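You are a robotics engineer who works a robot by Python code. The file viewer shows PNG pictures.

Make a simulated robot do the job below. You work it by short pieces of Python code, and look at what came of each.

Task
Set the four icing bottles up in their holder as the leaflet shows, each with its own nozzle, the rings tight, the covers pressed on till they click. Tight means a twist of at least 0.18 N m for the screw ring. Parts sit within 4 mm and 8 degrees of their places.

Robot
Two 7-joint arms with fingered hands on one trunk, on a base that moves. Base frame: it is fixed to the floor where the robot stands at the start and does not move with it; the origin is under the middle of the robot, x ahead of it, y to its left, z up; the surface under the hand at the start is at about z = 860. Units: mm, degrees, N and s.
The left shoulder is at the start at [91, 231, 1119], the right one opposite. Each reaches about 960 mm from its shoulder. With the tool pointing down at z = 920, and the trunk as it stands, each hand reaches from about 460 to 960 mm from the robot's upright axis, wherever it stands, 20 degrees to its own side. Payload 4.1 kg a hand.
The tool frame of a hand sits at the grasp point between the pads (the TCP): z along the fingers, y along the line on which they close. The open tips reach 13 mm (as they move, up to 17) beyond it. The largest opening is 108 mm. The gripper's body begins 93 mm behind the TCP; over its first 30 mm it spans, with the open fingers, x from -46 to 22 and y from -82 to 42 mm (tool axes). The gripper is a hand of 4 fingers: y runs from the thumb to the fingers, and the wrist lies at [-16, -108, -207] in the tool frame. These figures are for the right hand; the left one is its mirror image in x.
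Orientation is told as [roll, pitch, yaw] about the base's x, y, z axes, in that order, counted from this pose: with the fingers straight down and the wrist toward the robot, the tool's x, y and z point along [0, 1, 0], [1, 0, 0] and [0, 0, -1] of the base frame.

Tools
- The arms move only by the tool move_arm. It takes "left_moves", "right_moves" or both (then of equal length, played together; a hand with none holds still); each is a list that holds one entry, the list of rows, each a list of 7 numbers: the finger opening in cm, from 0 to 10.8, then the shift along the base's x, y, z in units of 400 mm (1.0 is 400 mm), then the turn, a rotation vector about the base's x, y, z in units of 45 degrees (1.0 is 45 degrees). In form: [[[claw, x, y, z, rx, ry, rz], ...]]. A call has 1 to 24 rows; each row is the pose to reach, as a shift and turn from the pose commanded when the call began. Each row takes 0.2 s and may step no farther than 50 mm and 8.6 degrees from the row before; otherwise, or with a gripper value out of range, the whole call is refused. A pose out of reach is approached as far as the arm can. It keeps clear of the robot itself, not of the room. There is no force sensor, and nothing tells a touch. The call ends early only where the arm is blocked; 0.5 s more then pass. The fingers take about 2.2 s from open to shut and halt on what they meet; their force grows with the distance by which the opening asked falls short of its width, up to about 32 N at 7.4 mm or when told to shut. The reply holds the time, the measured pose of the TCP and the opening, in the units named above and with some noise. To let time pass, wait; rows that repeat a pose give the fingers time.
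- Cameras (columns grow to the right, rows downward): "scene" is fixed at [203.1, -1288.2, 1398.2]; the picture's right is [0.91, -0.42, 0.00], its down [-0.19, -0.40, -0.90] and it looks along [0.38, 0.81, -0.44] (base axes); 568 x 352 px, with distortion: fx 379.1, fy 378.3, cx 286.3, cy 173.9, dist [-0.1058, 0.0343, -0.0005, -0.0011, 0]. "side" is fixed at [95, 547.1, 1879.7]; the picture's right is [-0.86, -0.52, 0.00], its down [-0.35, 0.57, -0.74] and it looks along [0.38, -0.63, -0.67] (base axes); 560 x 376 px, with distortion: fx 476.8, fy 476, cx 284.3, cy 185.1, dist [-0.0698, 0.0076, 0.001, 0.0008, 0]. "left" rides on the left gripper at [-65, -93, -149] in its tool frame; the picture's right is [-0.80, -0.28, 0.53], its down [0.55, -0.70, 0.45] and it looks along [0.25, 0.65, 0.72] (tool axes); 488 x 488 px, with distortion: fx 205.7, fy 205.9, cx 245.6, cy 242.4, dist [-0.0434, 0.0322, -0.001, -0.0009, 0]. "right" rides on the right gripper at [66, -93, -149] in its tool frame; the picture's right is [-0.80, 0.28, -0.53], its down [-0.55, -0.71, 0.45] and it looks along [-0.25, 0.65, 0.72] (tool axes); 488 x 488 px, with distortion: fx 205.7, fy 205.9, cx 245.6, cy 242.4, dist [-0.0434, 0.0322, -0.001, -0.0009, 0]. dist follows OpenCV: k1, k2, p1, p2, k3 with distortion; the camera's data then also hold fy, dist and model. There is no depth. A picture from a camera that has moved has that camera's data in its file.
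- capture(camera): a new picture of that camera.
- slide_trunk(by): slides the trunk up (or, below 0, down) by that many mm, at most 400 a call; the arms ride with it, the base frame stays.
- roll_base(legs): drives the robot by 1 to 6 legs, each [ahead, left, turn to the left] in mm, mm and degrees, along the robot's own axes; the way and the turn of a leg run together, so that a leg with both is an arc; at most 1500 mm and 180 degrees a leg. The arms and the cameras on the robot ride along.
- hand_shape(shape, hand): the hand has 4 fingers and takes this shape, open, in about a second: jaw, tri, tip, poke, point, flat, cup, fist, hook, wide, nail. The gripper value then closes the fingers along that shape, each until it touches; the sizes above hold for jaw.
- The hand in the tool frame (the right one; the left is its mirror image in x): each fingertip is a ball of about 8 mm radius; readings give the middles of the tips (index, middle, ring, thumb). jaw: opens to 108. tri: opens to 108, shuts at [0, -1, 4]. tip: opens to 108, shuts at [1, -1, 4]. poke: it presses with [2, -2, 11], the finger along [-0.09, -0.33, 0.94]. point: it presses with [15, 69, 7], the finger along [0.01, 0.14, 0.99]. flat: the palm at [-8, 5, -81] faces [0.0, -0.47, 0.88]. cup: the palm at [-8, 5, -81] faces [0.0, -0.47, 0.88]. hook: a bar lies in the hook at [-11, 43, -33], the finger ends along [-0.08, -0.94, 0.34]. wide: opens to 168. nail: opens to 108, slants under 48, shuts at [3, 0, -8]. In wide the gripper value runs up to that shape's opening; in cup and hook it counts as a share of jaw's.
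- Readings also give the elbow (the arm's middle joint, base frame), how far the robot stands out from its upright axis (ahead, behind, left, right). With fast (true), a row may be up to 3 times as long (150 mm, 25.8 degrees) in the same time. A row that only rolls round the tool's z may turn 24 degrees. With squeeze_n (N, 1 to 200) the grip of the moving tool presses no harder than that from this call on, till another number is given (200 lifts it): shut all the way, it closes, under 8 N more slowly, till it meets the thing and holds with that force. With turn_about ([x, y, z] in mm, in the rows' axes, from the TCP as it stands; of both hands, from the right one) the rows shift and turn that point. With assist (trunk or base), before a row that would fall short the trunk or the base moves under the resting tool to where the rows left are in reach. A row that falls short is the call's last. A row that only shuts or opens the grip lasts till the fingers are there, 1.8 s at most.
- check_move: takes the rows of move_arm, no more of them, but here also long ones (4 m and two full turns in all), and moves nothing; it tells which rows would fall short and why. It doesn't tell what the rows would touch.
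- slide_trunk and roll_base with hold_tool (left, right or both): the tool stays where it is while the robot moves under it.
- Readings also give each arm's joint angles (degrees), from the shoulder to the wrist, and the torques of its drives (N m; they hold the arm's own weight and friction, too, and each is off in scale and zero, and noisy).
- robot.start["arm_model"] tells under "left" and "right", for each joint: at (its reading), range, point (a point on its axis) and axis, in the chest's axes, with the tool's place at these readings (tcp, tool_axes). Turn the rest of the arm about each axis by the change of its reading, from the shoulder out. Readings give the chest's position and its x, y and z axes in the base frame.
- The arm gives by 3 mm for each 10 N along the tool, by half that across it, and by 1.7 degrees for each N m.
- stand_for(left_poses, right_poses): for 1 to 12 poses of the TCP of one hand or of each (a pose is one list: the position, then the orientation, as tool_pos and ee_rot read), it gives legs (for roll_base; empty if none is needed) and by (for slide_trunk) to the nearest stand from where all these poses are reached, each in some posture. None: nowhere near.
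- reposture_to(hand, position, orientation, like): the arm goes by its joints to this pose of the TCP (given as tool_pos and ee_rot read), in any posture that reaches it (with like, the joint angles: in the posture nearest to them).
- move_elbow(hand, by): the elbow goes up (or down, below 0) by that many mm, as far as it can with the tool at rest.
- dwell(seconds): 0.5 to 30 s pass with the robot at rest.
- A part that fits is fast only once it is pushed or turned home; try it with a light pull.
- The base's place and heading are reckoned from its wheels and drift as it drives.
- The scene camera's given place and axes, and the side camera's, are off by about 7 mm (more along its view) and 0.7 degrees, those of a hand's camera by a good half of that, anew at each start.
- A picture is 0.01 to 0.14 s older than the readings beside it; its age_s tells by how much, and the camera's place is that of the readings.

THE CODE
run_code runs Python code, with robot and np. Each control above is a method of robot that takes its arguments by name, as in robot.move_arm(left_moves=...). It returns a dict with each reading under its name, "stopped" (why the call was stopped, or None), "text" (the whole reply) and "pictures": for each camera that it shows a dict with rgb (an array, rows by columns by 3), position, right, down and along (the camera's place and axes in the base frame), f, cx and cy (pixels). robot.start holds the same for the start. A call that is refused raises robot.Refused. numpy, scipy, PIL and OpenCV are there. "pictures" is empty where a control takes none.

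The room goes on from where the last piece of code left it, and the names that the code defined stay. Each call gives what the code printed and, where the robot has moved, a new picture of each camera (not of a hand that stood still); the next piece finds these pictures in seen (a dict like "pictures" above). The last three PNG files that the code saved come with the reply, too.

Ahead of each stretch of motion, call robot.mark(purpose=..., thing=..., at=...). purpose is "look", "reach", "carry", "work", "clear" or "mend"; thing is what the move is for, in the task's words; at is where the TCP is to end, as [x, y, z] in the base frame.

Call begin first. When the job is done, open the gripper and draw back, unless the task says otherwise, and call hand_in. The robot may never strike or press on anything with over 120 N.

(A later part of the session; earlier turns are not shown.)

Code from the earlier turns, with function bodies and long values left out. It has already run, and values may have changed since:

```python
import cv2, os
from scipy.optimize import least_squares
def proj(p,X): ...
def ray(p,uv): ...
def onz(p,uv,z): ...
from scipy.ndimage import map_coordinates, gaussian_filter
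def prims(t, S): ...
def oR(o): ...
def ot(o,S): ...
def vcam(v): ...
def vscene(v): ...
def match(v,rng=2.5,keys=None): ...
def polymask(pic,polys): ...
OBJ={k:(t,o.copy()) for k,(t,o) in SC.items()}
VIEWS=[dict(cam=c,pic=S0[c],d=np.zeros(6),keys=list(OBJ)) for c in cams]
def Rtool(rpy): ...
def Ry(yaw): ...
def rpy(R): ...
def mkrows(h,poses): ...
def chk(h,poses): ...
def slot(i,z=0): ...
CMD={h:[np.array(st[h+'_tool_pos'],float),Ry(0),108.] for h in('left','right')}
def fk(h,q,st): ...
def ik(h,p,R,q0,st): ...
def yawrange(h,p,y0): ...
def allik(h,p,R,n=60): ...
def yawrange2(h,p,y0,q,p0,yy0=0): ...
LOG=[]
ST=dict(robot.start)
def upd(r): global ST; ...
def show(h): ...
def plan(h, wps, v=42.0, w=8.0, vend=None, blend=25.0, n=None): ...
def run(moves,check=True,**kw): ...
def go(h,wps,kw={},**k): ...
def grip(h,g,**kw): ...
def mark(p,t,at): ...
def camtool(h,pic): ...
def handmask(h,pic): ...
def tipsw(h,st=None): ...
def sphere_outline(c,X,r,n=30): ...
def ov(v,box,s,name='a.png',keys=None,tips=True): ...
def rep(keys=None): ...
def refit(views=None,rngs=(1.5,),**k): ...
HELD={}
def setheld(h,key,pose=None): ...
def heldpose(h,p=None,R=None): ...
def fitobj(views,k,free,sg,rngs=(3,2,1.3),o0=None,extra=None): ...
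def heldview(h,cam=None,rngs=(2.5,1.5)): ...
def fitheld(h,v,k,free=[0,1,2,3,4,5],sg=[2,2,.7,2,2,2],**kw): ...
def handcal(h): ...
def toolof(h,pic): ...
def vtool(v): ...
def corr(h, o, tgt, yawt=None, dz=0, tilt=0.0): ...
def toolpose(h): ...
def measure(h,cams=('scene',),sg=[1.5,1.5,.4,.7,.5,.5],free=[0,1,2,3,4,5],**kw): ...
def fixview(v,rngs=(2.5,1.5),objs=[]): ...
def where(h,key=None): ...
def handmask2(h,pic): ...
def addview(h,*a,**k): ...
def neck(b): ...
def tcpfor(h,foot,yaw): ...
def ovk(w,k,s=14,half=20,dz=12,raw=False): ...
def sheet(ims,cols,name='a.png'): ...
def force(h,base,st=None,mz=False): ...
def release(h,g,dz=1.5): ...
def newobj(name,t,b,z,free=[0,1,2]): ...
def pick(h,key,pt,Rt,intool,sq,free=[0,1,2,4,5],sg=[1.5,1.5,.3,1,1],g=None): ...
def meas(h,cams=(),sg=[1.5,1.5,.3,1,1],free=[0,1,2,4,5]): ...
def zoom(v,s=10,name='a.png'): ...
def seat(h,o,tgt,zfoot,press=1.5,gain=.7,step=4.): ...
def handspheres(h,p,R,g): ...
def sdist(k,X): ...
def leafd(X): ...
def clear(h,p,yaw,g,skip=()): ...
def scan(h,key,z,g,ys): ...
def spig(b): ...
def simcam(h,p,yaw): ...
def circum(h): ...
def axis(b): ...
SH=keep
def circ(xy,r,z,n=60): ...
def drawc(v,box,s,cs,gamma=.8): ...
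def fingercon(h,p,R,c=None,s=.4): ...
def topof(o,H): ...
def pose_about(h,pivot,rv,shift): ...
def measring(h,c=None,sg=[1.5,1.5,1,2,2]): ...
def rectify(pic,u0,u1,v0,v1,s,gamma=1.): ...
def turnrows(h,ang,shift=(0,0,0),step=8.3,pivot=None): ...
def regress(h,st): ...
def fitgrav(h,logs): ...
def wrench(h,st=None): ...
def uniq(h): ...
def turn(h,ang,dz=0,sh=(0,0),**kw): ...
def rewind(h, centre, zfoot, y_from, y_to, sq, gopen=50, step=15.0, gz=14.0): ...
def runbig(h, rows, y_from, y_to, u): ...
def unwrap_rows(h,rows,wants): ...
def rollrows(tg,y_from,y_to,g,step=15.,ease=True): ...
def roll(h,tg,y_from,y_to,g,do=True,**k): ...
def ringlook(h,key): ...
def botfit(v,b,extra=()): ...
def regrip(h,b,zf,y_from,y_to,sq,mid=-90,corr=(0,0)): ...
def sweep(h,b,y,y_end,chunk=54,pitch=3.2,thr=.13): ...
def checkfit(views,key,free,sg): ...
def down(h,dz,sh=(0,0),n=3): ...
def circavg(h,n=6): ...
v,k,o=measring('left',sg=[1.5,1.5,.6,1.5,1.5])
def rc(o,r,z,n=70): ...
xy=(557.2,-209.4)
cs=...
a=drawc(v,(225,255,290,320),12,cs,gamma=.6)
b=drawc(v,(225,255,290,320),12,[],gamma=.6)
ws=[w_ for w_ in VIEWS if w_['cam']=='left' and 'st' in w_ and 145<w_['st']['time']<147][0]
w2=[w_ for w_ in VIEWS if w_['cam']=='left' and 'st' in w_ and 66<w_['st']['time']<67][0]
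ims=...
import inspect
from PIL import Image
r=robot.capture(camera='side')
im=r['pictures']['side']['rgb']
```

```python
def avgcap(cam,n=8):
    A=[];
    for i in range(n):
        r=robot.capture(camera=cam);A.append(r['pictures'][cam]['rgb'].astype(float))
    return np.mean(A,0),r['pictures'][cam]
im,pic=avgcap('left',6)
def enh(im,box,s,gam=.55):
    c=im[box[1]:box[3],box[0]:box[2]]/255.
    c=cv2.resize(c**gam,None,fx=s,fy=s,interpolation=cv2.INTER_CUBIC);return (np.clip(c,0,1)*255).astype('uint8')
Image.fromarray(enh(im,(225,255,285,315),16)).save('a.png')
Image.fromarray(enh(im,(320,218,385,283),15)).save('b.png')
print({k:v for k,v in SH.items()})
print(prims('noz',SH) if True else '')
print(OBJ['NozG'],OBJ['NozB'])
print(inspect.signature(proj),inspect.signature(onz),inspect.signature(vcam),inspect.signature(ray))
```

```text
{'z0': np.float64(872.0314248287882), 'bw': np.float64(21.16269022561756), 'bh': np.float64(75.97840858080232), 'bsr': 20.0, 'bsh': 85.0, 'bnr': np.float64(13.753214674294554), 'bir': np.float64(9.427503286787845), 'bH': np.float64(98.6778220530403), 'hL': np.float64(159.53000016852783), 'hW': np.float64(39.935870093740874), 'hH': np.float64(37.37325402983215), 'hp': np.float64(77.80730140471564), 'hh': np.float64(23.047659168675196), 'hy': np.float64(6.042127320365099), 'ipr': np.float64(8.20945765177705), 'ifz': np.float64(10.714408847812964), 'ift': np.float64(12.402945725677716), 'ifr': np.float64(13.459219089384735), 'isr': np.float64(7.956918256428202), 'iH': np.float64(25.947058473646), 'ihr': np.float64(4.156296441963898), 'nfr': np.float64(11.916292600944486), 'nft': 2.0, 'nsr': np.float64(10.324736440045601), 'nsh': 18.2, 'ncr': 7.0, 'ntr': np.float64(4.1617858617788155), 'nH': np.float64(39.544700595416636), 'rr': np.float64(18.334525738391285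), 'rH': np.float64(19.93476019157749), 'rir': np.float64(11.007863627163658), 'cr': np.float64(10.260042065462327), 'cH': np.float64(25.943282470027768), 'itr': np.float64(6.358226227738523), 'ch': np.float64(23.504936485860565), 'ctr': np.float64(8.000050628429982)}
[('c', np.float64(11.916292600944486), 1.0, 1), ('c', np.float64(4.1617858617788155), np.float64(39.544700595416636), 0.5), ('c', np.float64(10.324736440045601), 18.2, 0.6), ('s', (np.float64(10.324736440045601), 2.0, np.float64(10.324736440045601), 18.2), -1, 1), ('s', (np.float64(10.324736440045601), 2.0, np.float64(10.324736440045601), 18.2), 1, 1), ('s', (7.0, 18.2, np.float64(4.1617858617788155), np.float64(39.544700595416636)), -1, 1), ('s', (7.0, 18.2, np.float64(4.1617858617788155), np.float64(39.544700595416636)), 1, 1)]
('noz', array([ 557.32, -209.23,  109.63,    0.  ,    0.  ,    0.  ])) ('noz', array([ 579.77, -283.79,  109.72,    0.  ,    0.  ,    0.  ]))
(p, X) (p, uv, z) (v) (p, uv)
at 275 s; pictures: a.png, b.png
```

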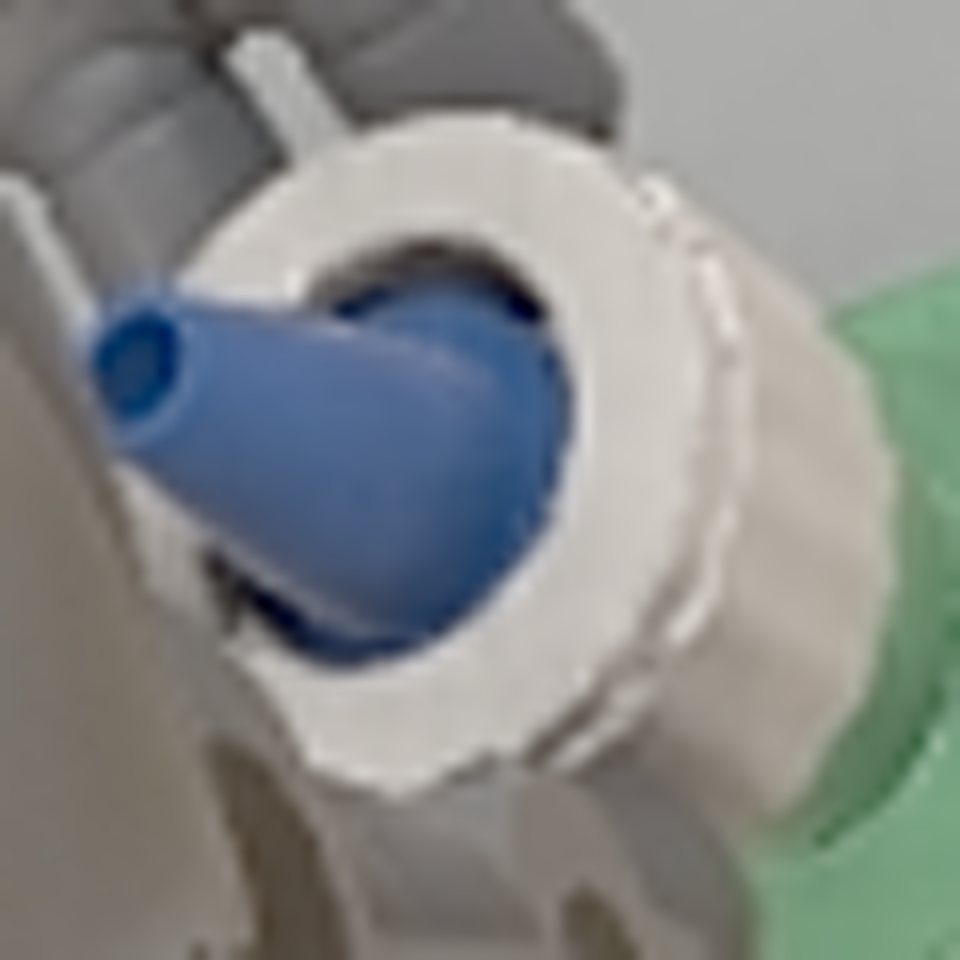

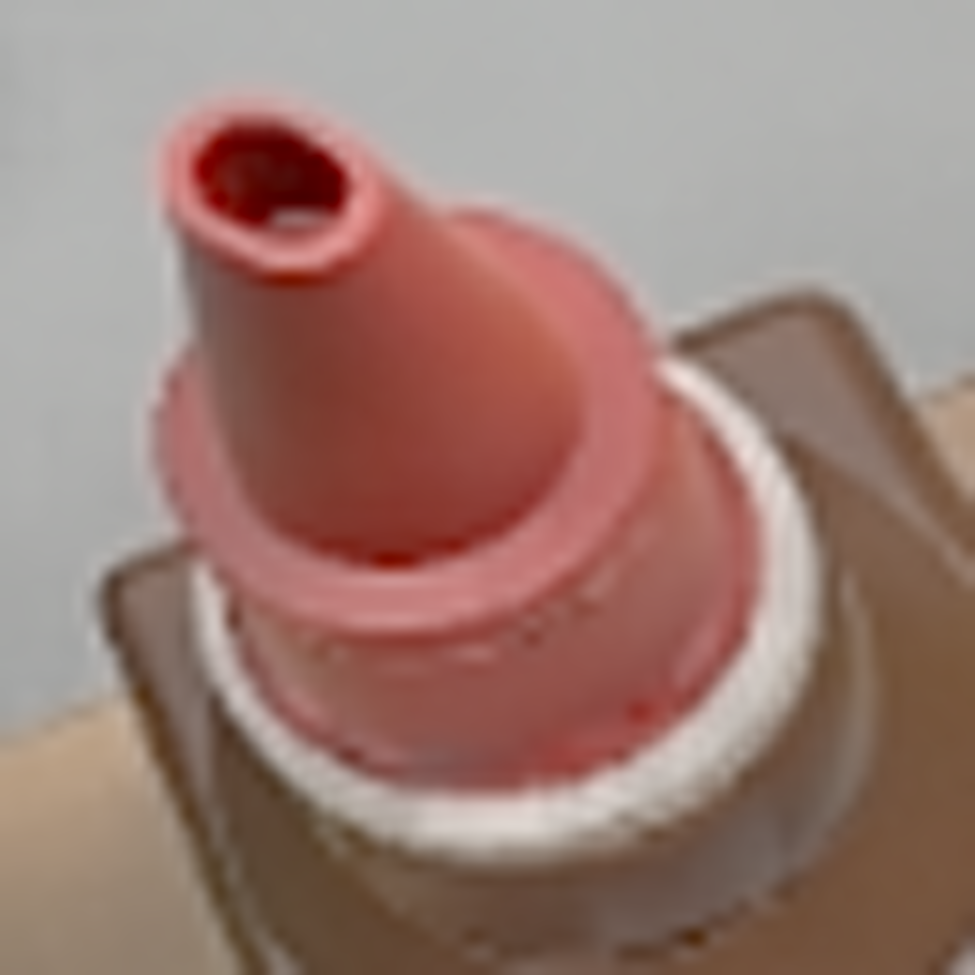

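```python
v,k,o=measring('left');print(o)
cam=vcam(v)
def px(P,box,s): return (np.array(P,float)+.5)/s-.5+np.array(box[:2])
def cfit(P,z,r=None):
    W=np.array([onz(cam,p,z) for p in P])[:,:2]
    f=(lambda x:np.linalg.norm(W-x[:2],axis=1)-(x[2] if r is None else r))
    s=least_squares(f,np.r_[W.mean(0),10.]);return s.x,np.abs(s.fun).max()
bx=(225,255);z0=SH['z0']
hole=px([(310,285),(350,255),(390,240),(430,236),(480,246),(520,272),(550,315),(570,370),(574,420),(563,480),(540,540),(500,595),(450,635),(400,658),(350,668),(300,660),(255,635),(222,590),(205,555)],bx,16)
outer=px([(180,280),(230,215),(300,163),(380,122),(470,110),(550,122),(620,160),(670,230),(700,330),(703,420),(685,520),(640,620),(560,720),(400,795),(320,772)],bx,16)
shd=px([(335,320),(365,298),(410,285),(455,283),(500,298),(530,325),(262,600),(285,635)],bx,16)
for zt in (131,132):
    print('ztop',zt,'hole',cfit(hole,z0+zt),'outer',cfit(outer,z0+zt))
print('shoulder',cfit(shd,z0+128),cfit(shd,z0+128,10.3),cfit(shd[:6],z0+128,10.3))
print('tip',onz(cam,px((135,365),bx,16),z0+149.4))
bx2=(320,218)
shr=px([(450,212),(500,213),(560,238),(610,282),(645,340),(657,410),(640,480),(600,545),(530,600),(450,628),(380,633),(300,615),(230,575),(180,515),(157,450),(165,385),(190,350)],bx2,15)
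cone=px([(530,305),(570,355),(585,415),(565,480),(510,535),(440,562),(370,567),(300,545),(250,505),(215,440)],bx2,15)
for z in (127,128,129): print('red',z,cfit(shr,z0+z),cfit(cone,z0+z))
print('red tip',onz(cam,px((272,182),bx2,15),z0+149.4))
fl=px([(690,385),(760,440),(800,520),(815,600),(790,680),(720,775),(620,830),(500,850),(380,835),(280,770),(215,680),(195,590)],bx2,15)
nb=px([(690,405),(740,470),(762,560),(745,640),(690,715),(600,772),(490,795),(380,778),(290,722),(235,645)],bx2,15)
print('flange',cfit(fl,z0+109),'noz base',cfit(nb,z0+110))
```

```text
fit held60 [ 556.77 -210.82  112.07   89.23   -0.13    0.71] sd [0.23 0.27 0.44 0.57 0.57] n [101] med [0.22]
   tcp [ 558.12 -208.64  998.04] off [-2.13  2.25  3.13] in tool [-1.91 -2.31 13.85] top [ 557.01 -210.78 1003.1 ]
[ 556.77 -210.82  112.07   89.23   -0.13    0.71]
ztop 131 hole (array([ 557.23, -209.82,   11.23]), np.float64(0.39094464841346444)) outer (array([ 557.83, -210.58,   17.85]), np.float64(1.018612084443948))
ztop 132 hole (array([ 556.9 , -210.57,   11.14]), np.float64(0.3879449067837122)) outer (array([ 557.5 , -211.33,   17.72]), np.float64(1.0107962130082484))
shoulder (array([ 556.89, -208.93,   10.16]), np.float64(0.10343131180695231)) (array([ 556.76, -209.07,   10.  ]), np.float64(0.1779460541901976)) (array([ 556.73, -208.91,   10.  ]), np.float64(0.09687651479085346))
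tip [ 555.86 -208.83 1021.43]
red 127 (array([ 580.21, -283.71,   10.28]), np.float64(0.252977275299493)) (array([ 580.28, -283.61,    7.44]), np.float64(0.3487192356067714))
red 128 (array([ 579.73, -283.88,   10.2 ]), np.float64(0.251093968424037)) (array([ 579.79, -283.79,    7.39]), np.float64(0.3461231713317723))
red 129 (array([ 579.24, -284.06,   10.12]), np.float64(0.24921066155702043)) (array([ 579.31, -283.97,    7.33]), np.float64(0.3435271070519086))
red tip [ 580.14 -283.83 1021.43]
flange (array([ 579.26, -283.88,   13.48]), np.float64(0.3246977948023879)) noz base (array([ 580.12, -283.76,   11.84]), np.float64(0.11252606645205887))
at 275 s; pictures: none, as the robot has not moved
```

```python
import time
src8='''
def edgepts(cam,im,c,z,r,angs,sign,ch=None,rng=1.6,thr=3):
    G=gaussian_filter(im.mean(2) if ch is None else im@np.array(ch),.5);out=[]
    rs=np.linspace(r-rng,r+rng,33)
    for a in angs:
        e=np.array([np.cos(np.radians(a)),np.sin(np.radians(a))]);X=np.c_[c[:2]+rs[:,None]*e,np.full(33,z)];uv=proj(cam,X)
        p=map_coordinates(G,[uv[:,1],uv[:,0]],order=3,mode='nearest');d=sign*np.gradient(p,rs);i=d.argmax()
        if 0<i<32 and d[i]>thr:
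            t=(d[i-1]-d[i+1])/(2*(d[i-1]-2*d[i]+d[i+1]));out.append(np.r_[c[:2]+(rs[i]+t*(rs[1]-rs[0]))*e,a,d[i]])
    return np.array(out)
def cfitw(W,r=None):
    f=(lambda x:np.r_[np.linalg.norm(W[:,:2]-x[:2],axis=1)-x[2],0 if r is None else (x[2]-r)*5])
    s=least_squares(f,np.r_[W[:,:2].mean(0),r or 8.],loss='soft_l1',f_scale=.2);return s.x,np.median(np.abs(s.fun)),len(W)
'''
exec(src8)
def relm(h,v,im,ctop,ztop,cn,rt=2.4):
    cam=vcam(v);vd=np.array(ctop[:2])-cam['position'][:2];a0=np.degrees(np.arctan2(vd[1],vd[0]));z0=SH['z0']
    c=np.array(ctop[:2])
    for _ in range(2): H=cfitw(edgepts(cam,im,c,z0+ztop,11.1,a0+np.arange(55,306,6),1,thr=15));c=H[0][:2]
    t=np.array(cn[:2])
    for _ in range(3): T=cfitw(edgepts(cam,im,t,z0+149.4,rt,np.arange(0,360,15),1,rng=1.5,thr=2));t=T[0][:2]
    print('a0',a0,'hole',H,'tip',T);return H[0][:2],T[0][:2]
relm('left',v,im,(557.2,-209.8),131,(555.9,-208.8))
print(ST['left_tool_pos'],vtool(v)[0])
mark('mend','screw ring (green bottle)',[557.6,-208.2,999])
c0,R0,g=CMD['left'];sh=np.array([-.6,.6,0])
run({'left':[(c0+[0,0,3],R0,g),(c0+sh*.6+[0,0,5.2],R0,g),(c0+sh+[0,0,4.4],R0,g),(c0+sh+[0,0,3.0],R0,g)]},check=False)
print(wrench('left')[0])
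v,k,o=measring('left');im,pic=avgcap('left',4);pt=vtool(v)[0]
relm('left',v,im,topof(o,19),131+pt[2]-998.04,(556.5,-209))
Image.fromarray(enh(im,(225,255,285,315),14)).save('a.png')
```

```text
a0 66.64797195872967 hole (array([ 557.35, -209.8 ,   11.27]), np.float64(0.13991777431009922), 42) tip (array([ 555.89, -208.88,    2.61]), np.float64(0.10374190426260932), 23)
[558.5, -209.6, 997.8] [ 558.12 -208.64  998.04]
[ 0.48  0.35  0.86 -0.    0.01 -0.03]
fit held61 [ 555.73 -210.92  113.26   89.18    1.07   -0.53] sd [0.23 0.27 0.46 0.59 0.58] n [97] med [0.21]
   tcp [ 557.13 -208.75  998.86] off [-2.53  1.55  0.95] in tool [-1.88 -2.35 13.48] top [ 555.55 -211.27 1004.28]
a0 66.64949417455153 hole (array([ 555.93, -210.17,   11.34]), np.float64(0.07048841945139195), 42) tip (array([ 557.08, -208.08,    2.82]), np.float64(0.12260036158211163), 24)
at 276 s; pictures: scene, side, a.png
```

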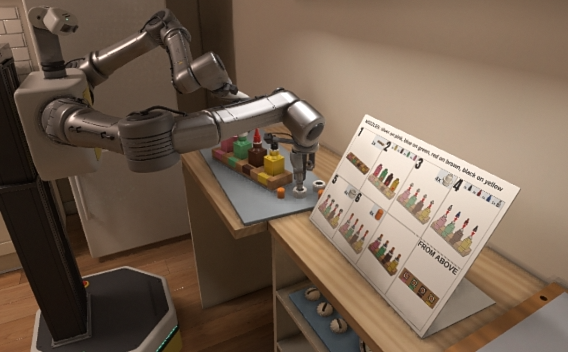

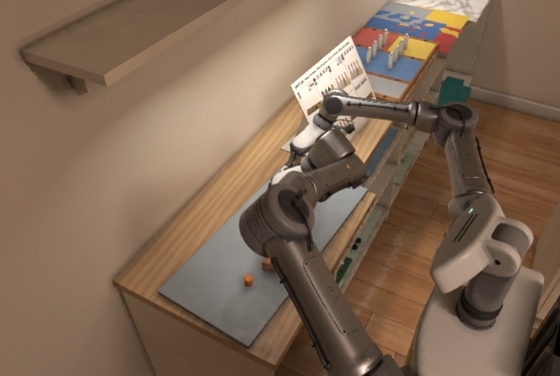

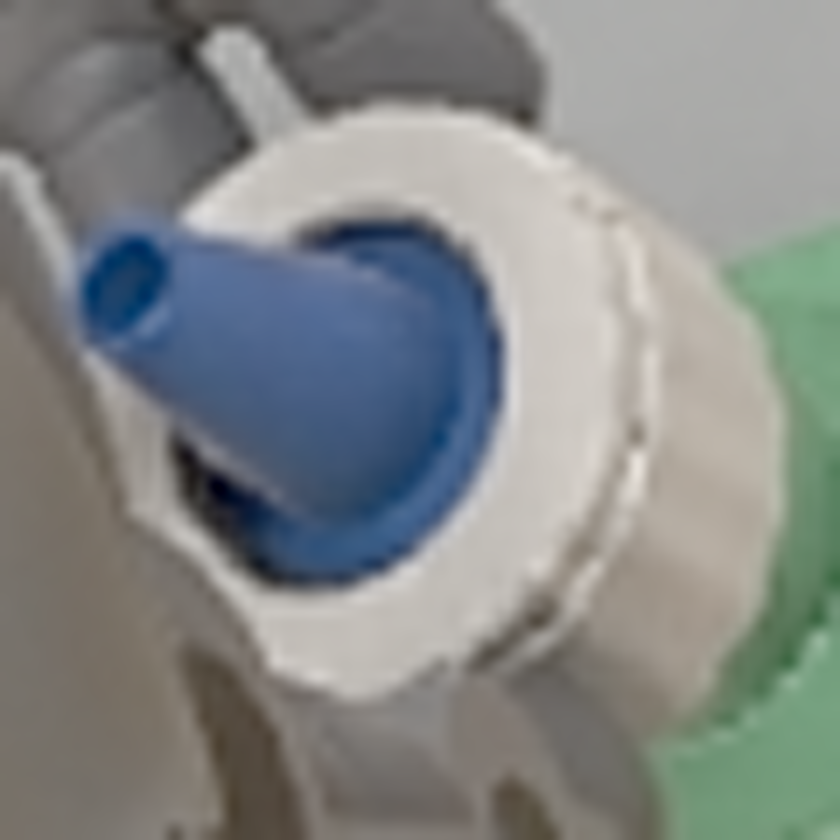

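```python
print(VIEWS[-1].keys(), len(VIEWS), type(LOG[-1]), len(LOG))
for i,w in enumerate(VIEWS):
    if w['cam']=='left' and i>len(VIEWS)-45:
        p,R=vtool(w);print(i,p,rpy(R).round(0) if hasattr(rpy(R),'round') else rpy(R),[k for k in w['keys'] if k.startswith('held') or k.startswith('ring') or k.startswith('Ring')], [OBJ[k][1].round(1) for k in w['keys'] if k.startswith('held')])
print(np.array(ST['left_fingertips']),circum('left'),ST['left_opening'])
```

```text
dict_keys(['cam', 'pic', 'd', 'keys', 'skip', 'st', 'E', 'hk']) 99 <class 'dict'> 135
55 [ 556.64 -207.61 1014.8 ] [ -0.  -0. -20.] ['ringA', 'ringB', 'ringC', 'ringD', 'held32'] [array([ 556. , -208.5,  128.6,   -5. ,    0.5,    1.2])]
56 [ 558.2  -208.81  995.96] [ -0.  -0. -20.] ['ringA', 'ringB', 'ringC', 'ringD', 'held33'] [array([ 557.1, -209.8,  109.8,   -5. ,    0.2,    1.9])]
57 [678.9   40.73 959.6 ] [ -0.  -0. -65.] ['ringA', 'ringB', 'ringC', 'ringD'] []
62 [678.44  41.29 960.18] [ -0.  -0. -65.] ['ringA', 'ringB', 'ringC', 'ringD', 'held35'] [array([ 535.3, -132.7,  129.9,    3.6,    0. ,   -0.4])]
64 [678.8   41.38 959.93] [ -0.  -0. -65.] ['ringA', 'ringB', 'ringC', 'ringD', 'held36'] [array([ 536.6, -134.9,  123.7,    3.6,   -0.1,   -0.3])]
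66 [678.46  41.66 960.25] [ -0.  -0. -65.] ['ringA', 'ringB', 'ringC', 'ringD', 'held37'] [array([ 537.9, -135.9,  109.5,    3.7,   -0. ,   -0.3])]
68 [678.82  41.01 960.1 ] [ -0.   0. -65.] ['ringA', 'ringB', 'ringC', 'ringD'] []
69 [680.14  40.86 900.26] [ -0.   0. -30.] ['ringA', 'ringB', 'ringC', 'ringD'] []
70 [681.84  42.5  886.52] [ -0.   0. -30.] ['ringB', 'ringC', 'ringD', 'held38'] [array([682.1,  40.4,   0.1,   0. ,  -0.8,   1.2])]
71 [ 535.05 -135.33 1006.92] [ 0. -0. 75.] ['ringB', 'ringC', 'ringD', 'held39'] [array([ 537.3, -135. ,  120.5,  105. ,   -0.5,   -0.8])]
72 [ 533.98 -134.52  993.49] [-0.  0. 75.] ['ringB', 'ringC', 'ringD', 'held40'] [array([ 536.4, -132.8,  107.3,  104.8,   -0.8,   -2. ])]
73 [ 534.74 -136.33  996.02] [ 0. -0. 75.] ['ringB', 'ringC', 'ringD', 'held41'] [array([ 537.3, -137. ,  112.1,  104.9,   -2.5,   -1.6])]
74 [ 534.91 -136.22  992.99] [ 2. -1. 75.] ['ringB', 'ringC', 'ringD', 'held42'] [array([ 537.2, -136. ,  108.5,  104.9,   -0.5,   -0.8])]
75 [ 533.19 -134.15  990.06] [ 2. -2. 51.] ['ringB', 'ringC', 'ringD', 'held43'] [array([ 535.5, -134.9,  105.2,   81. ,   -1.1,   -2.3])]
76 [ 534.77 -134.35  988.61] [ 3. -1. 51.] ['ringB', 'ringC', 'ringD', 'held44'] [array([ 536.6, -134.9,  104.2,   81.1,   -1.2,   -0.8])]
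77 [ 535.82 -133.27  987.56] [  3.  -1. -39.] ['ringB', 'ringC', 'ringD', 'held45'] [array([ 535.4, -135.2,  103. ,   -9.1,   -0.8,    0. ])]
78 [ 536.42 -134.19  986.15] [   3.   -1. -129.] ['ringB', 'ringC', 'ringD', 'held46'] [array([ 534.5, -134. ,  102.3,  -98.9,   -0.1,    0.1])]
79 [ 537.13 -136.67  985.9 ] [  3.  -1. 165.] ['ringB', 'ringC', 'ringD', 'held47'] [array([ 536.6, -134.3,  102.2, -164.9,    1.3,    0.3])]
80 [ 535.74 -133.98  988.38] [ 0.  0. 75.] ['ringB', 'ringC', 'ringD', 'RingP'] []
81 [ 535.83 -134.12  985.57] [   0.   -0. -150.] ['ringB', 'ringC', 'ringD', 'held48'] [array([ 535.4, -134.7,   99.4,  134.8,   -0.2,    0. ])]
82 [ 537.13 -134.65  985.71] [  0.  -1. 165.] ['ringB', 'ringC', 'ringD', 'held49'] [array([ 536. , -134.5,   99.2,   90. ,    0.3,    0.3])]
83 [ 535.96 -134.09  984.89] [ 0.  0. 75.] ['ringB', 'ringC', 'ringD', 'RingP'] []
84 [ 536.23 -135.57  982.59] [  0.  -0. 165.] ['ringB', 'ringC', 'ringD', 'held50'] [array([ 536. , -134.3,   97.1,   90.3,    2.2,    0.5])]
85 [ 535.86 -134.28  983.89] [ 0.  0. 75.] ['ringB', 'ringC', 'ringD', 'RingP'] []
86 [ 536.27 -135.64  981.17] [  0.  -0. 165.] ['ringB', 'ringC', 'ringD', 'held51'] [array([ 536.4, -133.9,   95.2,   90.2,    1.4,    0.2])]
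87 [ 534.71 -133.01  981.03] [ -0.  -0. -60.] ['ringB', 'ringC', 'ringD', 'RingP'] []
88 [ 535.9  -135.06  979.98] [   0.    0. -113.] ['ringB', 'ringC', 'ringD', 'held52'] [array([ 534.6, -134.7,   95.2,  -53.4,    0.6,   -0.1])]
89 [692.08 -80.62 898.96] [ -0.  -0. -60.] ['ringB', 'ringC', 'ringD', 'RingP'] []
90 [692.98 -80.17 887.87] [  0.  -0. -60.] ['ringC', 'ringD', 'RingP', 'held53'] [array([691.6, -78.8,   0. ,   0. ,  -0.1,   0.1])]
91 [ 557.64 -207.04 1000.59] [ 0. -0. 55.] ['ringC', 'ringD', 'RingP', 'held54'] [array([ 557.4, -209.1,  113.1,  115.1,    0. ,   -0.4])]
92 [ 557.88 -207.24  997.94] [-0. -0. 55.] ['ringC', 'ringD', 'RingP', 'held55'] [array([ 558. , -209.8,  111.4,  115.2,   -1.9,   -2. ])]
93 [ 557.94 -207.46  997.23] [-0. -0. 43.] ['ringC', 'ringD', 'RingP', 'held56'] [array([ 557.8, -210.5,  111.2,  103.2,   -3.7,   -2.3])]
94 [ 558.67 -208.14  999.6 ] [ 3. -0. 43.] ['ringC', 'ringD', 'RingP', 'held57'] [array([ 557.7, -210.5,  113.3,  103. ,    1. ,    0.3])]
95 [ 559.19 -208.55  997.34] [ 3. -0. 43.] ['ringC', 'ringD', 'RingP', 'held58'] [array([ 558.5, -211. ,  111.6,  103. ,   -1.4,    0.2])]
96 [ 558.11 -208.65  998.05] [ 3. -0. 29.] ['ringC', 'ringD', 'RingP', 'held59'] [array([ 556.8, -210.8,  112. ,   89.2,   -0.3,    0.7])]
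97 [ 558.12 -208.64  998.04] [ 3. -0. 29.] ['ringC', 'ringD', 'RingP', 'held60'] [array([ 556.8, -210.8,  112.1,   89.2,   -0.1,    0.7])]
98 [ 557.13 -208.75  998.86] [ 3. -0. 29.] ['ringC', 'ringD', 'RingP', 'held61'] [array([ 555.7, -210.9,  113.3,   89.2,    1.1,   -0.5])]
[[-10.4  21.2   4.6]
 [  9.1  19.4   3.9]
 [ 27.5  -3.7 -70.3]
 [  1.8 -24.7   2.8]] (array([-2.64, -1.31]), np.float64(23.80852433593221)) 28.6
at 276 s; pictures: none, as the robot has not moved
```

```python
ims=[]
for i in (90,72,73,74,75,76,91,92,93,94,95,98):
    w=VIEWS[i];ims.append(Image.fromarray(enh(w['pic']['rgb'].astype(float),(225,255,280,310),7)))
    print(i,w['st']['left_tool_pos'],wrench('left',w['st'])[0][:3],np.array(w['st']['left_fingertips'])[[0,1,3]].tolist())
W=Image.new('RGB',(385*4,385*3))
for j,a in enumerate(ims): W.paste(a,(385*(j%4),385*(j//4)))
W.save('a.png')
```

```text
90 [694.9, -80.2, 888.2] [ 0.31 -0.15  0.01] [[-10.4, 20.4, 5.1], [9.1, 21.0, 4.0], [2.3, -25.5, 3.3]]
72 [533.7, -135.6, 993.6] [-0.88 -1.27 11.09] [[-10.0, 23.8, 4.7], [9.0, 22.5, 3.4], [1.3, -23.4, 2.3]]
73 [533.5, -137.4, 995.9] [ 0.31  0.27 -0.02] [[-10.0, 23.8, 4.7], [9.0, 22.5, 3.4], [1.3, -23.4, 2.3]]
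74 [533.6, -137.0, 992.5] [ 0.47 -0.53  5.57] [[-9.7, 22.3, 3.9], [9.0, 21.5, 3.9], [0.9, -24.2, 2.7]]
75 [532.6, -135.9, 989.2] [ 1.32  0.14 -1.25] [[-9.5, 24.1, 4.1], [9.0, 21.5, 3.9], [0.9, -24.2, 2.7]]
76 [534.2, -134.2, 987.9] [ 0.65 -1.56 10.28] [[-9.5, 23.4, 3.3], [9.0, 21.5, 3.9], [0.9, -24.2, 2.7]]
91 [558.1, -207.5, 1001.7] [ 0.27 -0.09 -0.59] [[-10.4, 20.4, 5.1], [9.1, 19.4, 3.9], [1.8, -24.7, 2.8]]
92 [557.9, -207.2, 998.8] [-1.13 -0.15  7.23] [[-10.5, 20.4, 4.4], [9.1, 19.4, 3.9], [1.8, -24.7, 2.8]]
93 [558.0, -207.6, 998.4] [ 0.75 -0.72  6.8 ] [[-10.4, 21.2, 4.6], [9.1, 19.4, 3.9], [1.8, -24.7, 2.8]]
94 [559.2, -208.3, 1000.5] [ 0.36  0.04 -0.08] [[-10.4, 21.2, 4.6], [9.1, 19.4, 3.9], [1.8, -24.7, 2.8]]
95 [559.6, -208.0, 997.4] [ 0.05 -0.36  9.7 ] [[-10.4, 21.2, 4.6], [9.1, 19.4, 3.9], [1.8, -24.7, 2.8]]
98 [557.1, -208.5, 999.1] [0.48 0.35 0.86] [[-10.4, 21.2, 4.6], [9.1, 19.4, 3.9], [1.8, -24.7, 2.8]]
at 276 s; pictures: a.png
```

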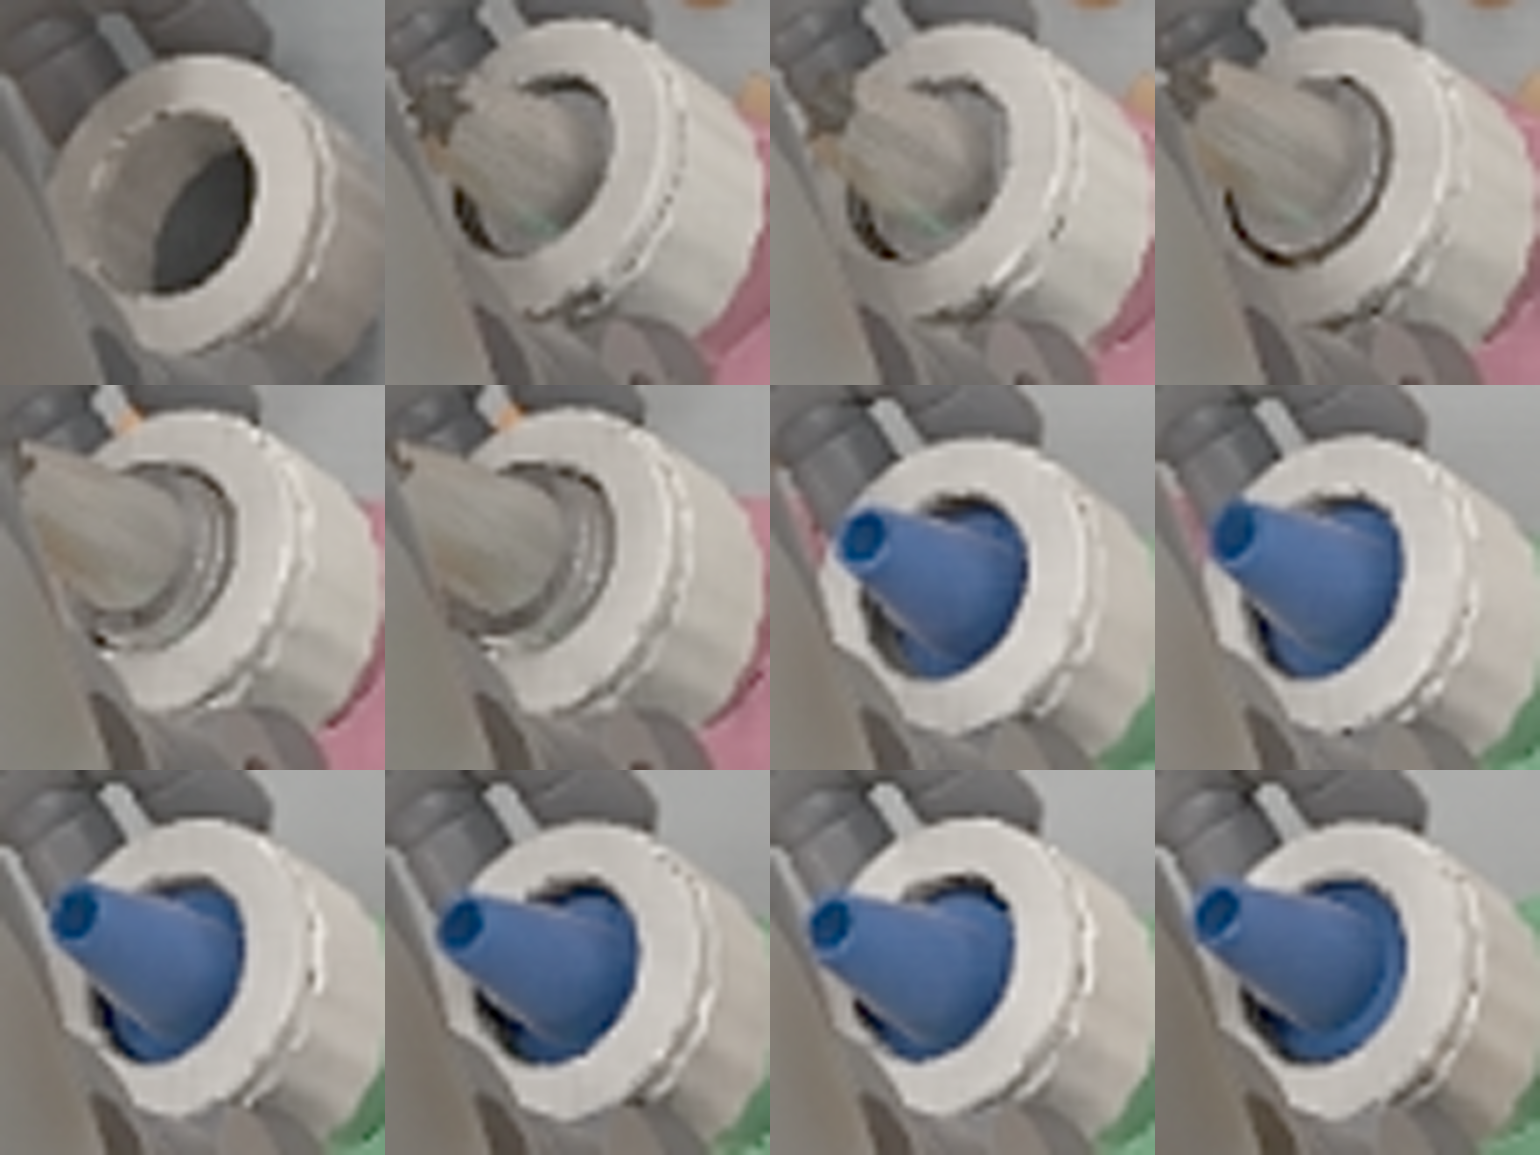

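```python
def tipfind(cam,im,cn,zt=149.4,w=4):
    G=gaussian_filter(im.mean(2),1.0);uv=proj(cam,np.array([[cn[0],cn[1],SH['z0']+zt]]))[0];x,y=np.round(uv).astype(int)
    S=gaussian_filter(im.mean(2),2.6)-G;sub=S[y-w:y+w+1,x-w:x+w+1];j,i=np.unravel_index(sub.argmax(),sub.shape)
    return onz(cam,np.array([x-w+i,y-w+j],float),SH['z0']+zt)[:2]
for i in (91,92,93,94,95,96,97,98):
    w=VIEWS[i];kk=[k for k in w['keys'] if k.startswith('held')][0];oo=OBJ[kk][1];pt=vtool(w)[0];I=w['pic']['rgb'].astype(float)
    zt=pt[2]-SH['z0']+6.0;cam=vcam(w);t0_=tipfind(cam,I,(557,-209));ct=onz(cam,proj(cam,topof(oo,20)[None])[0],SH['z0']+zt)
    print(i,'tcp',pt,'zt',round(zt,1),'Fz',wrench('left',w['st'])[0][2].round(1),end=' ');H,T=relm('left',w,I,ct,zt,t0_)
    vd=H-cam['position'][:2];vd/=np.linalg.norm(vd);d=H-T;print('      ring-tip',d,'along',round(d@vd,2),'lat',round(d@[vd[1],-vd[0]],2))
for i in (74,75,76):
    w=VIEWS[i];kk=[k for k in w['keys'] if k.startswith('held')][0];oo=OBJ[kk][1];cam=vcam(w);I=w['pic']['rgb'].astype(float)
    print(i,vtool(w)[0],topof(oo,20)-[0,0,SH['z0']])
```

```text
91 tcp [ 557.64 -207.04 1000.59] zt 134.6 Fz -0.6 a0 89.84114458419981 hole (array([ 557.18, -210.06,   11.11]), np.float64(0.08365737904073356), 42) tip (array([ 557.57, -209.04,    2.88]), np.float64(0.10111090313128779), 20)
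      ring-tip [-0.38 -1.01] along -1.01 lat -0.38
92 tcp [ 557.88 -207.24  997.94] zt 131.9 Fz 7.2 a0 89.84287121915587 hole (array([ 557.13, -209.28,   11.06]), np.float64(0.13332402021241663), 42) tip (array([ 556.92, -209.34,    2.9 ]), np.float64(0.15090769658659142), 21)
      ring-tip [0.21 0.06] along 0.06 lat 0.21
93 tcp [ 557.94 -207.46  997.23] zt 131.2 Fz 6.8 a0 77.7748603220372 hole (array([ 556.92, -208.78,   11.13]), np.float64(0.2017398717009744), 42) tip (array([ 556.65, -209.23,    3.03]), np.float64(0.05433556773042314), 20)
      ring-tip [0.27 0.45] along 0.5 lat 0.17
94 tcp [ 558.67 -208.14  999.6 ] zt 133.6 Fz -0.1 a0 80.32357964248826 hole (array([ 557.74, -210.97,   11.22]), np.float64(0.08368585131354145), 42) tip (array([ 557.82, -209.78,    2.73]), np.float64(0.07085789363161643), 16)
      ring-tip [-0.07 -1.18] along -1.18 lat 0.12
95 tcp [ 559.19 -208.55  997.34] zt 131.3 Fz 9.7 a0 80.18078011438348 hole (array([ 558.54, -209.97,   11.23]), np.float64(0.1709066279182423), 42) tip (array([ 557.38, -209.76,    2.71]), np.float64(0.059080683398679), 23)
      ring-tip [ 1.16 -0.21] along -0.01 lat 1.18
96 tcp [ 558.11 -208.65  998.05] zt 132.0 Fz 3.8 a0 66.5275391866804 hole (array([ 557.01, -210.46,   11.24]), np.float64(0.11986328186698714), 42) tip (array([ 555.88, -208.88,    2.61]), np.float64(0.1061867116699271), 23)
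      ring-tip [ 1.13 -1.58] along -1.0 lat 1.66
97 tcp [ 558.12 -208.64  998.04] zt 132.0 Fz 3.8 a0 66.52954262096091 hole (array([ 557.03, -210.46,   11.24]), np.float64(0.12499598339159412), 42) tip (array([ 555.89, -208.88,    2.61]), np.float64(0.11140887175336833), 23)
      ring-tip [ 1.13 -1.58] along -1.0 lat 1.67
98 tcp [ 557.13 -208.75  998.86] zt 132.8 Fz 0.9 a0 66.65012323882074 hole (array([ 555.6 , -210.93,   11.25]), np.float64(0.0675207724815845), 42) tip (array([ 557.11, -208.09,    2.8 ]), np.float64(0.09329815756837778), 23)
      ring-tip [-1.51 -2.84] along -3.21 lat -0.27
74 [ 534.91 -136.22  992.99] [ 536.9  -135.84  128.51]
75 [ 533.19 -134.15  990.06] [ 534.67 -134.53  125.19]
76 [ 534.77 -134.35  988.61] [ 536.33 -134.47  124.18]
at 276 s; pictures: none, as the robot has not moved
```

```python
cam=vcam(v);z0=SH['z0']
for i in (91,94,97,98):
    w=VIEWS[i];o0=OBJ['Green'][1].copy();sk=set(w['skip'])
    try:
        print(i,checkfit([w],'Green',[0,1,3],[2,2,3]))
    except Exception as e: print(e)
    OBJ['Green'][1][:]=o0
print(OBJ['Green'])
a0=66.6
cb=px([(430,300),(447,345),(450,390),(437,435),(410,480),(372,512),(330,524)],(225,255),14)
print('cone base',cfit(cb,z0+127.2,7.4))
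se=px([(305,246),(350,230),(395,228),(440,245),(475,285),(497,340),(497,400),(475,460),(435,520),(385,562),(330,583),(285,575),(250,540),(225,495)],(225,255),14)
print('shoulder edge',cfit(se,z0+127.2),cfit(se[[0,1,2,-3,-2,-1]],z0+127.2,10.2))
A=enh(im,(225,255,285,315),16).copy()
def dc(A,cam,c,z,r,col,box,s):
    a=np.radians(np.arange(0,361,4));uv=proj(cam,np.c_[c[0]+r*np.cos(a),c[1]+r*np.sin(a),np.full(len(a),z)]);q=((uv-np.array(box[:2])+.5)*s-.5)
    cv2.polylines(A,[np.round(q*8).astype(np.int32)],False,col,1,cv2.LINE_AA,3)
T=(557.1,-208.1)
dc(A,cam,T,z0+127.2,10.2,(255,255,0),bx,16);dc(A,cam,T,z0+127.2,7.4,(255,255,0),bx,16);dc(A,cam,T,z0+149.4,3.8,(255,255,0),bx,16)
H=(556.1,-209.8);dc(A,cam,H,z0+131.3,11.1,(255,0,0),bx,16);dc(A,cam,H,z0+128,11.1,(255,0,255),bx,16);dc(A,cam,H,z0+131.3,18.3,(255,0,0),bx,16);dc(A,cam,H,z0+111.3,18.3,(255,0,0),bx,16)
Image.fromarray(A).save('a.png')
```

```text
fit Green [ 557.5  -208.86    8.     16.55    0.      0.  ] sd [0.09 0.17 0.29] n [108] med [0.28]
   was [ 557.71 -209.11    8.     16.23    0.      0.  ]
91 [ 557.5  -208.86    8.     16.55    0.      0.  ]
fit Green [ 557.42 -208.61    8.     16.14    0.      0.  ] sd [0.1  0.18 0.39] n [96] med [0.32]
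   was [ 557.71 -209.11    8.     16.23    0.      0.  ]
94 [ 557.42 -208.61    8.     16.14    0.      0.  ]
fit Green [ 557.43 -208.6     8.     15.46    0.      0.  ] sd [0.11 0.19 0.48] n [87] med [0.38]
   was [ 557.71 -209.11    8.     16.23    0.      0.  ]
97 [ 557.43 -208.6     8.     15.46    0.      0.  ]
fit Green [ 557.6  -208.39    8.     15.24    0.      0.  ] sd [0.11 0.18 0.36] n [98] med [0.24]
   was [ 557.71 -209.11    8.     16.23    0.      0.  ]
98 [ 557.6  -208.39    8.     15.24    0.      0.  ]
('bot', array([ 557.71, -209.11,    8.  ,   16.23,    0.  ,    0.  ]))
cone base (array([ 557.35, -207.41,   10.  ]), np.float64(0.2936383152580708))
shoulder edge (array([ 557.36, -207.53,   10.55]), np.float64(0.5588715885038589)) (array([ 557.59, -207.15,   10.  ]), np.float64(0.854173267869994))
at 276 s; pictures: a.png
```

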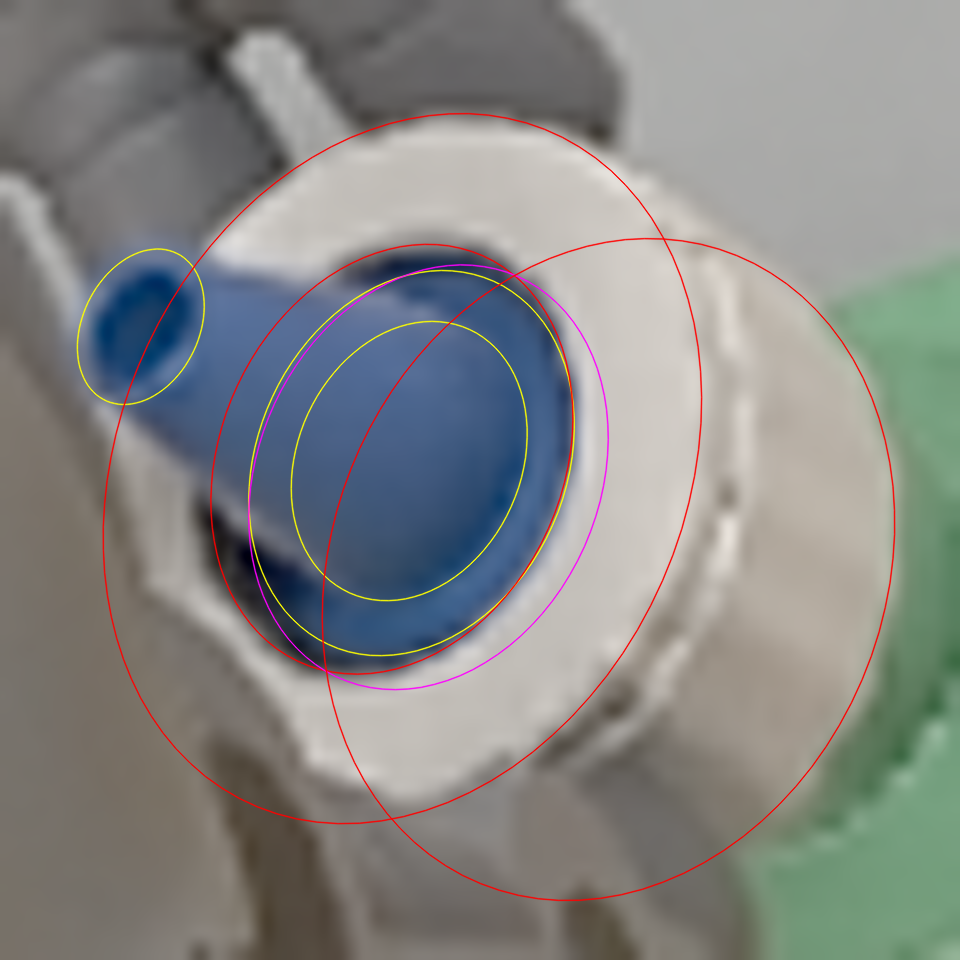

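```python
c0,R0,g=CMD['left'];sh=np.array([1.0,1.4,0.3])
run({'left':[(c0+sh,R0,g)]},check=False)
print(wrench('left')[0])
v,k,o=measring('left');im,pic=avgcap('left',4);pt=vtool(v)[0]
zt=pt[2]-SH['z0']+4.5;cam=vcam(v)
H,T=relm('left',v,im,onz(cam,proj(cam,topof(o,20)[None])[0],SH['z0']+zt),zt,tipfind(cam,im,(557,-208.5)));print('ring-tip',H-T)
Image.fromarray(enh(im,(225,255,285,315),12)).save('a.png')
```

```text
[ 0.23 -0.23  0.31 -0.   -0.01 -0.01]
fit held62 [ 555.63 -209.22  114.2    89.13    1.73   -0.57] sd [0.24 0.26 0.43 0.56 0.62] n [101] med [0.21]
   tcp [ 557.23 -206.74  999.  ] off [-3.43  2.15  0.79] in tool [-2.01 -2.66 12.66] top [ 555.44 -209.79 1005.23]
a0 66.65061955570833 hole (array([ 556.19, -207.91,   11.37]), np.float64(0.05803237606960998), 42) tip (array([ 557.13, -206.73,    2.95]), np.float64(0.2007967660540615), 18)
ring-tip [-0.93 -1.17]
at 277 s; pictures: scene, side, a.png
```

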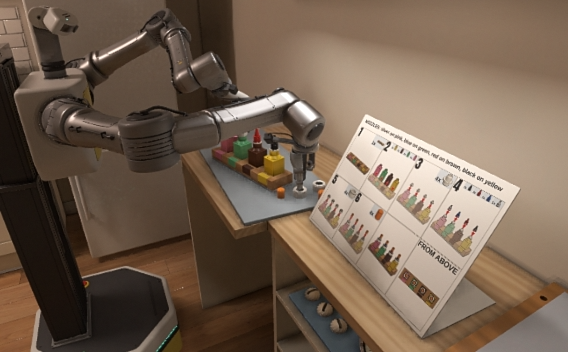

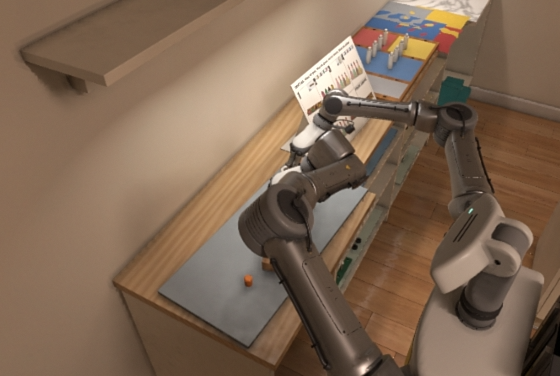

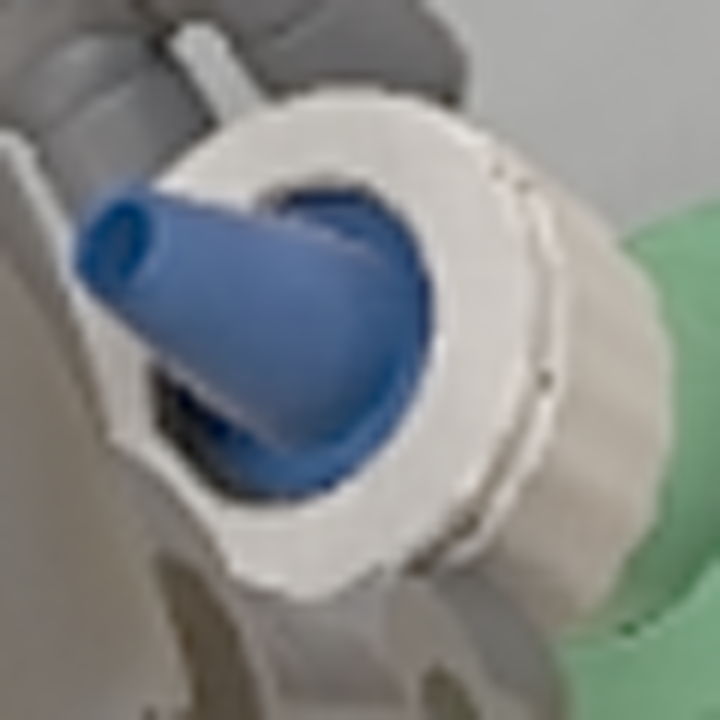

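```python
o0=OBJ['Green'][1].copy()
checkfit([v],'Green',[0,1,3],[2,2,3]);OBJ['Green'][1][:]=o0
checkfit([v],'Green',[0,1,3,4,5],[2,2,3,3,3]);OBJ['Green'][1][:]=o0
checkfit([VIEWS[98]],'Green',[0,1,3,4,5],[2,2,3,3,3]);OBJ['Green'][1][:]=o0
checkfit([VIEWS[97]],'Green',[0,1,3,4,5],[2,2,3,3,3]);OBJ['Green'][1][:]=o0
checkfit([VIEWS[91]],'Green',[0,1,3,4,5],[2,2,3,3,3]);OBJ['Green'][1][:]=o0
print(ST['left_tool_pos'],VIEWS[98]['st']['left_tool_pos'])
W=Image.new('RGB',(1500,1000))
for j,i in enumerate((90,91,94,97,98,99)):
    W.paste(Image.fromarray(enh(VIEWS[i]['pic']['rgb'].astype(float),(222,245,322,345),5,.7)),(500*(j%3),500*(j//3)))
W.save('a.png')
Image.fromarray(enh(VIEWS[90]['pic']['rgb'].astype(float),(225,255,285,315),14,1)).save('b.png')
```

```text
fit Green [ 557.52 -208.57    8.     15.4     0.      0.  ] sd [0.11 0.19 0.42] n [92] med [0.27]
   was [ 557.71 -209.11    8.     16.23    0.      0.  ]
fit Green [ 557.16 -208.08    8.     15.41    0.6     0.37] sd [0.45 0.76 0.42 0.58 0.36] n [94] med [0.29]
   was [ 557.71 -209.11    8.     16.23    0.      0.  ]
fit Green [ 557.16 -208.09    8.     15.33    0.4     0.47] sd [0.43 0.76 0.36 0.58 0.35] n [94] med [0.24]
   was [ 557.71 -209.11    8.     16.23    0.      0.  ]
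fit Green [ 556.84 -208.74    8.     15.67    0.03    0.58] sd [0.43 0.78 0.46 0.58 0.34] n [86] med [0.34]
   was [ 557.71 -209.11    8.     16.23    0.      0.  ]
fit Green [ 557.4  -208.84    8.     16.43   -0.03    0.19] sd [0.2  0.67 0.33 0.48 0.26] n [109] med [0.3]
   was [ 557.71 -209.11    8.     16.23    0.      0.  ]
[557.0, -206.7, 999.0] [557.1, -208.5, 999.1]
at 277 s; pictures: a.png, b.png
```

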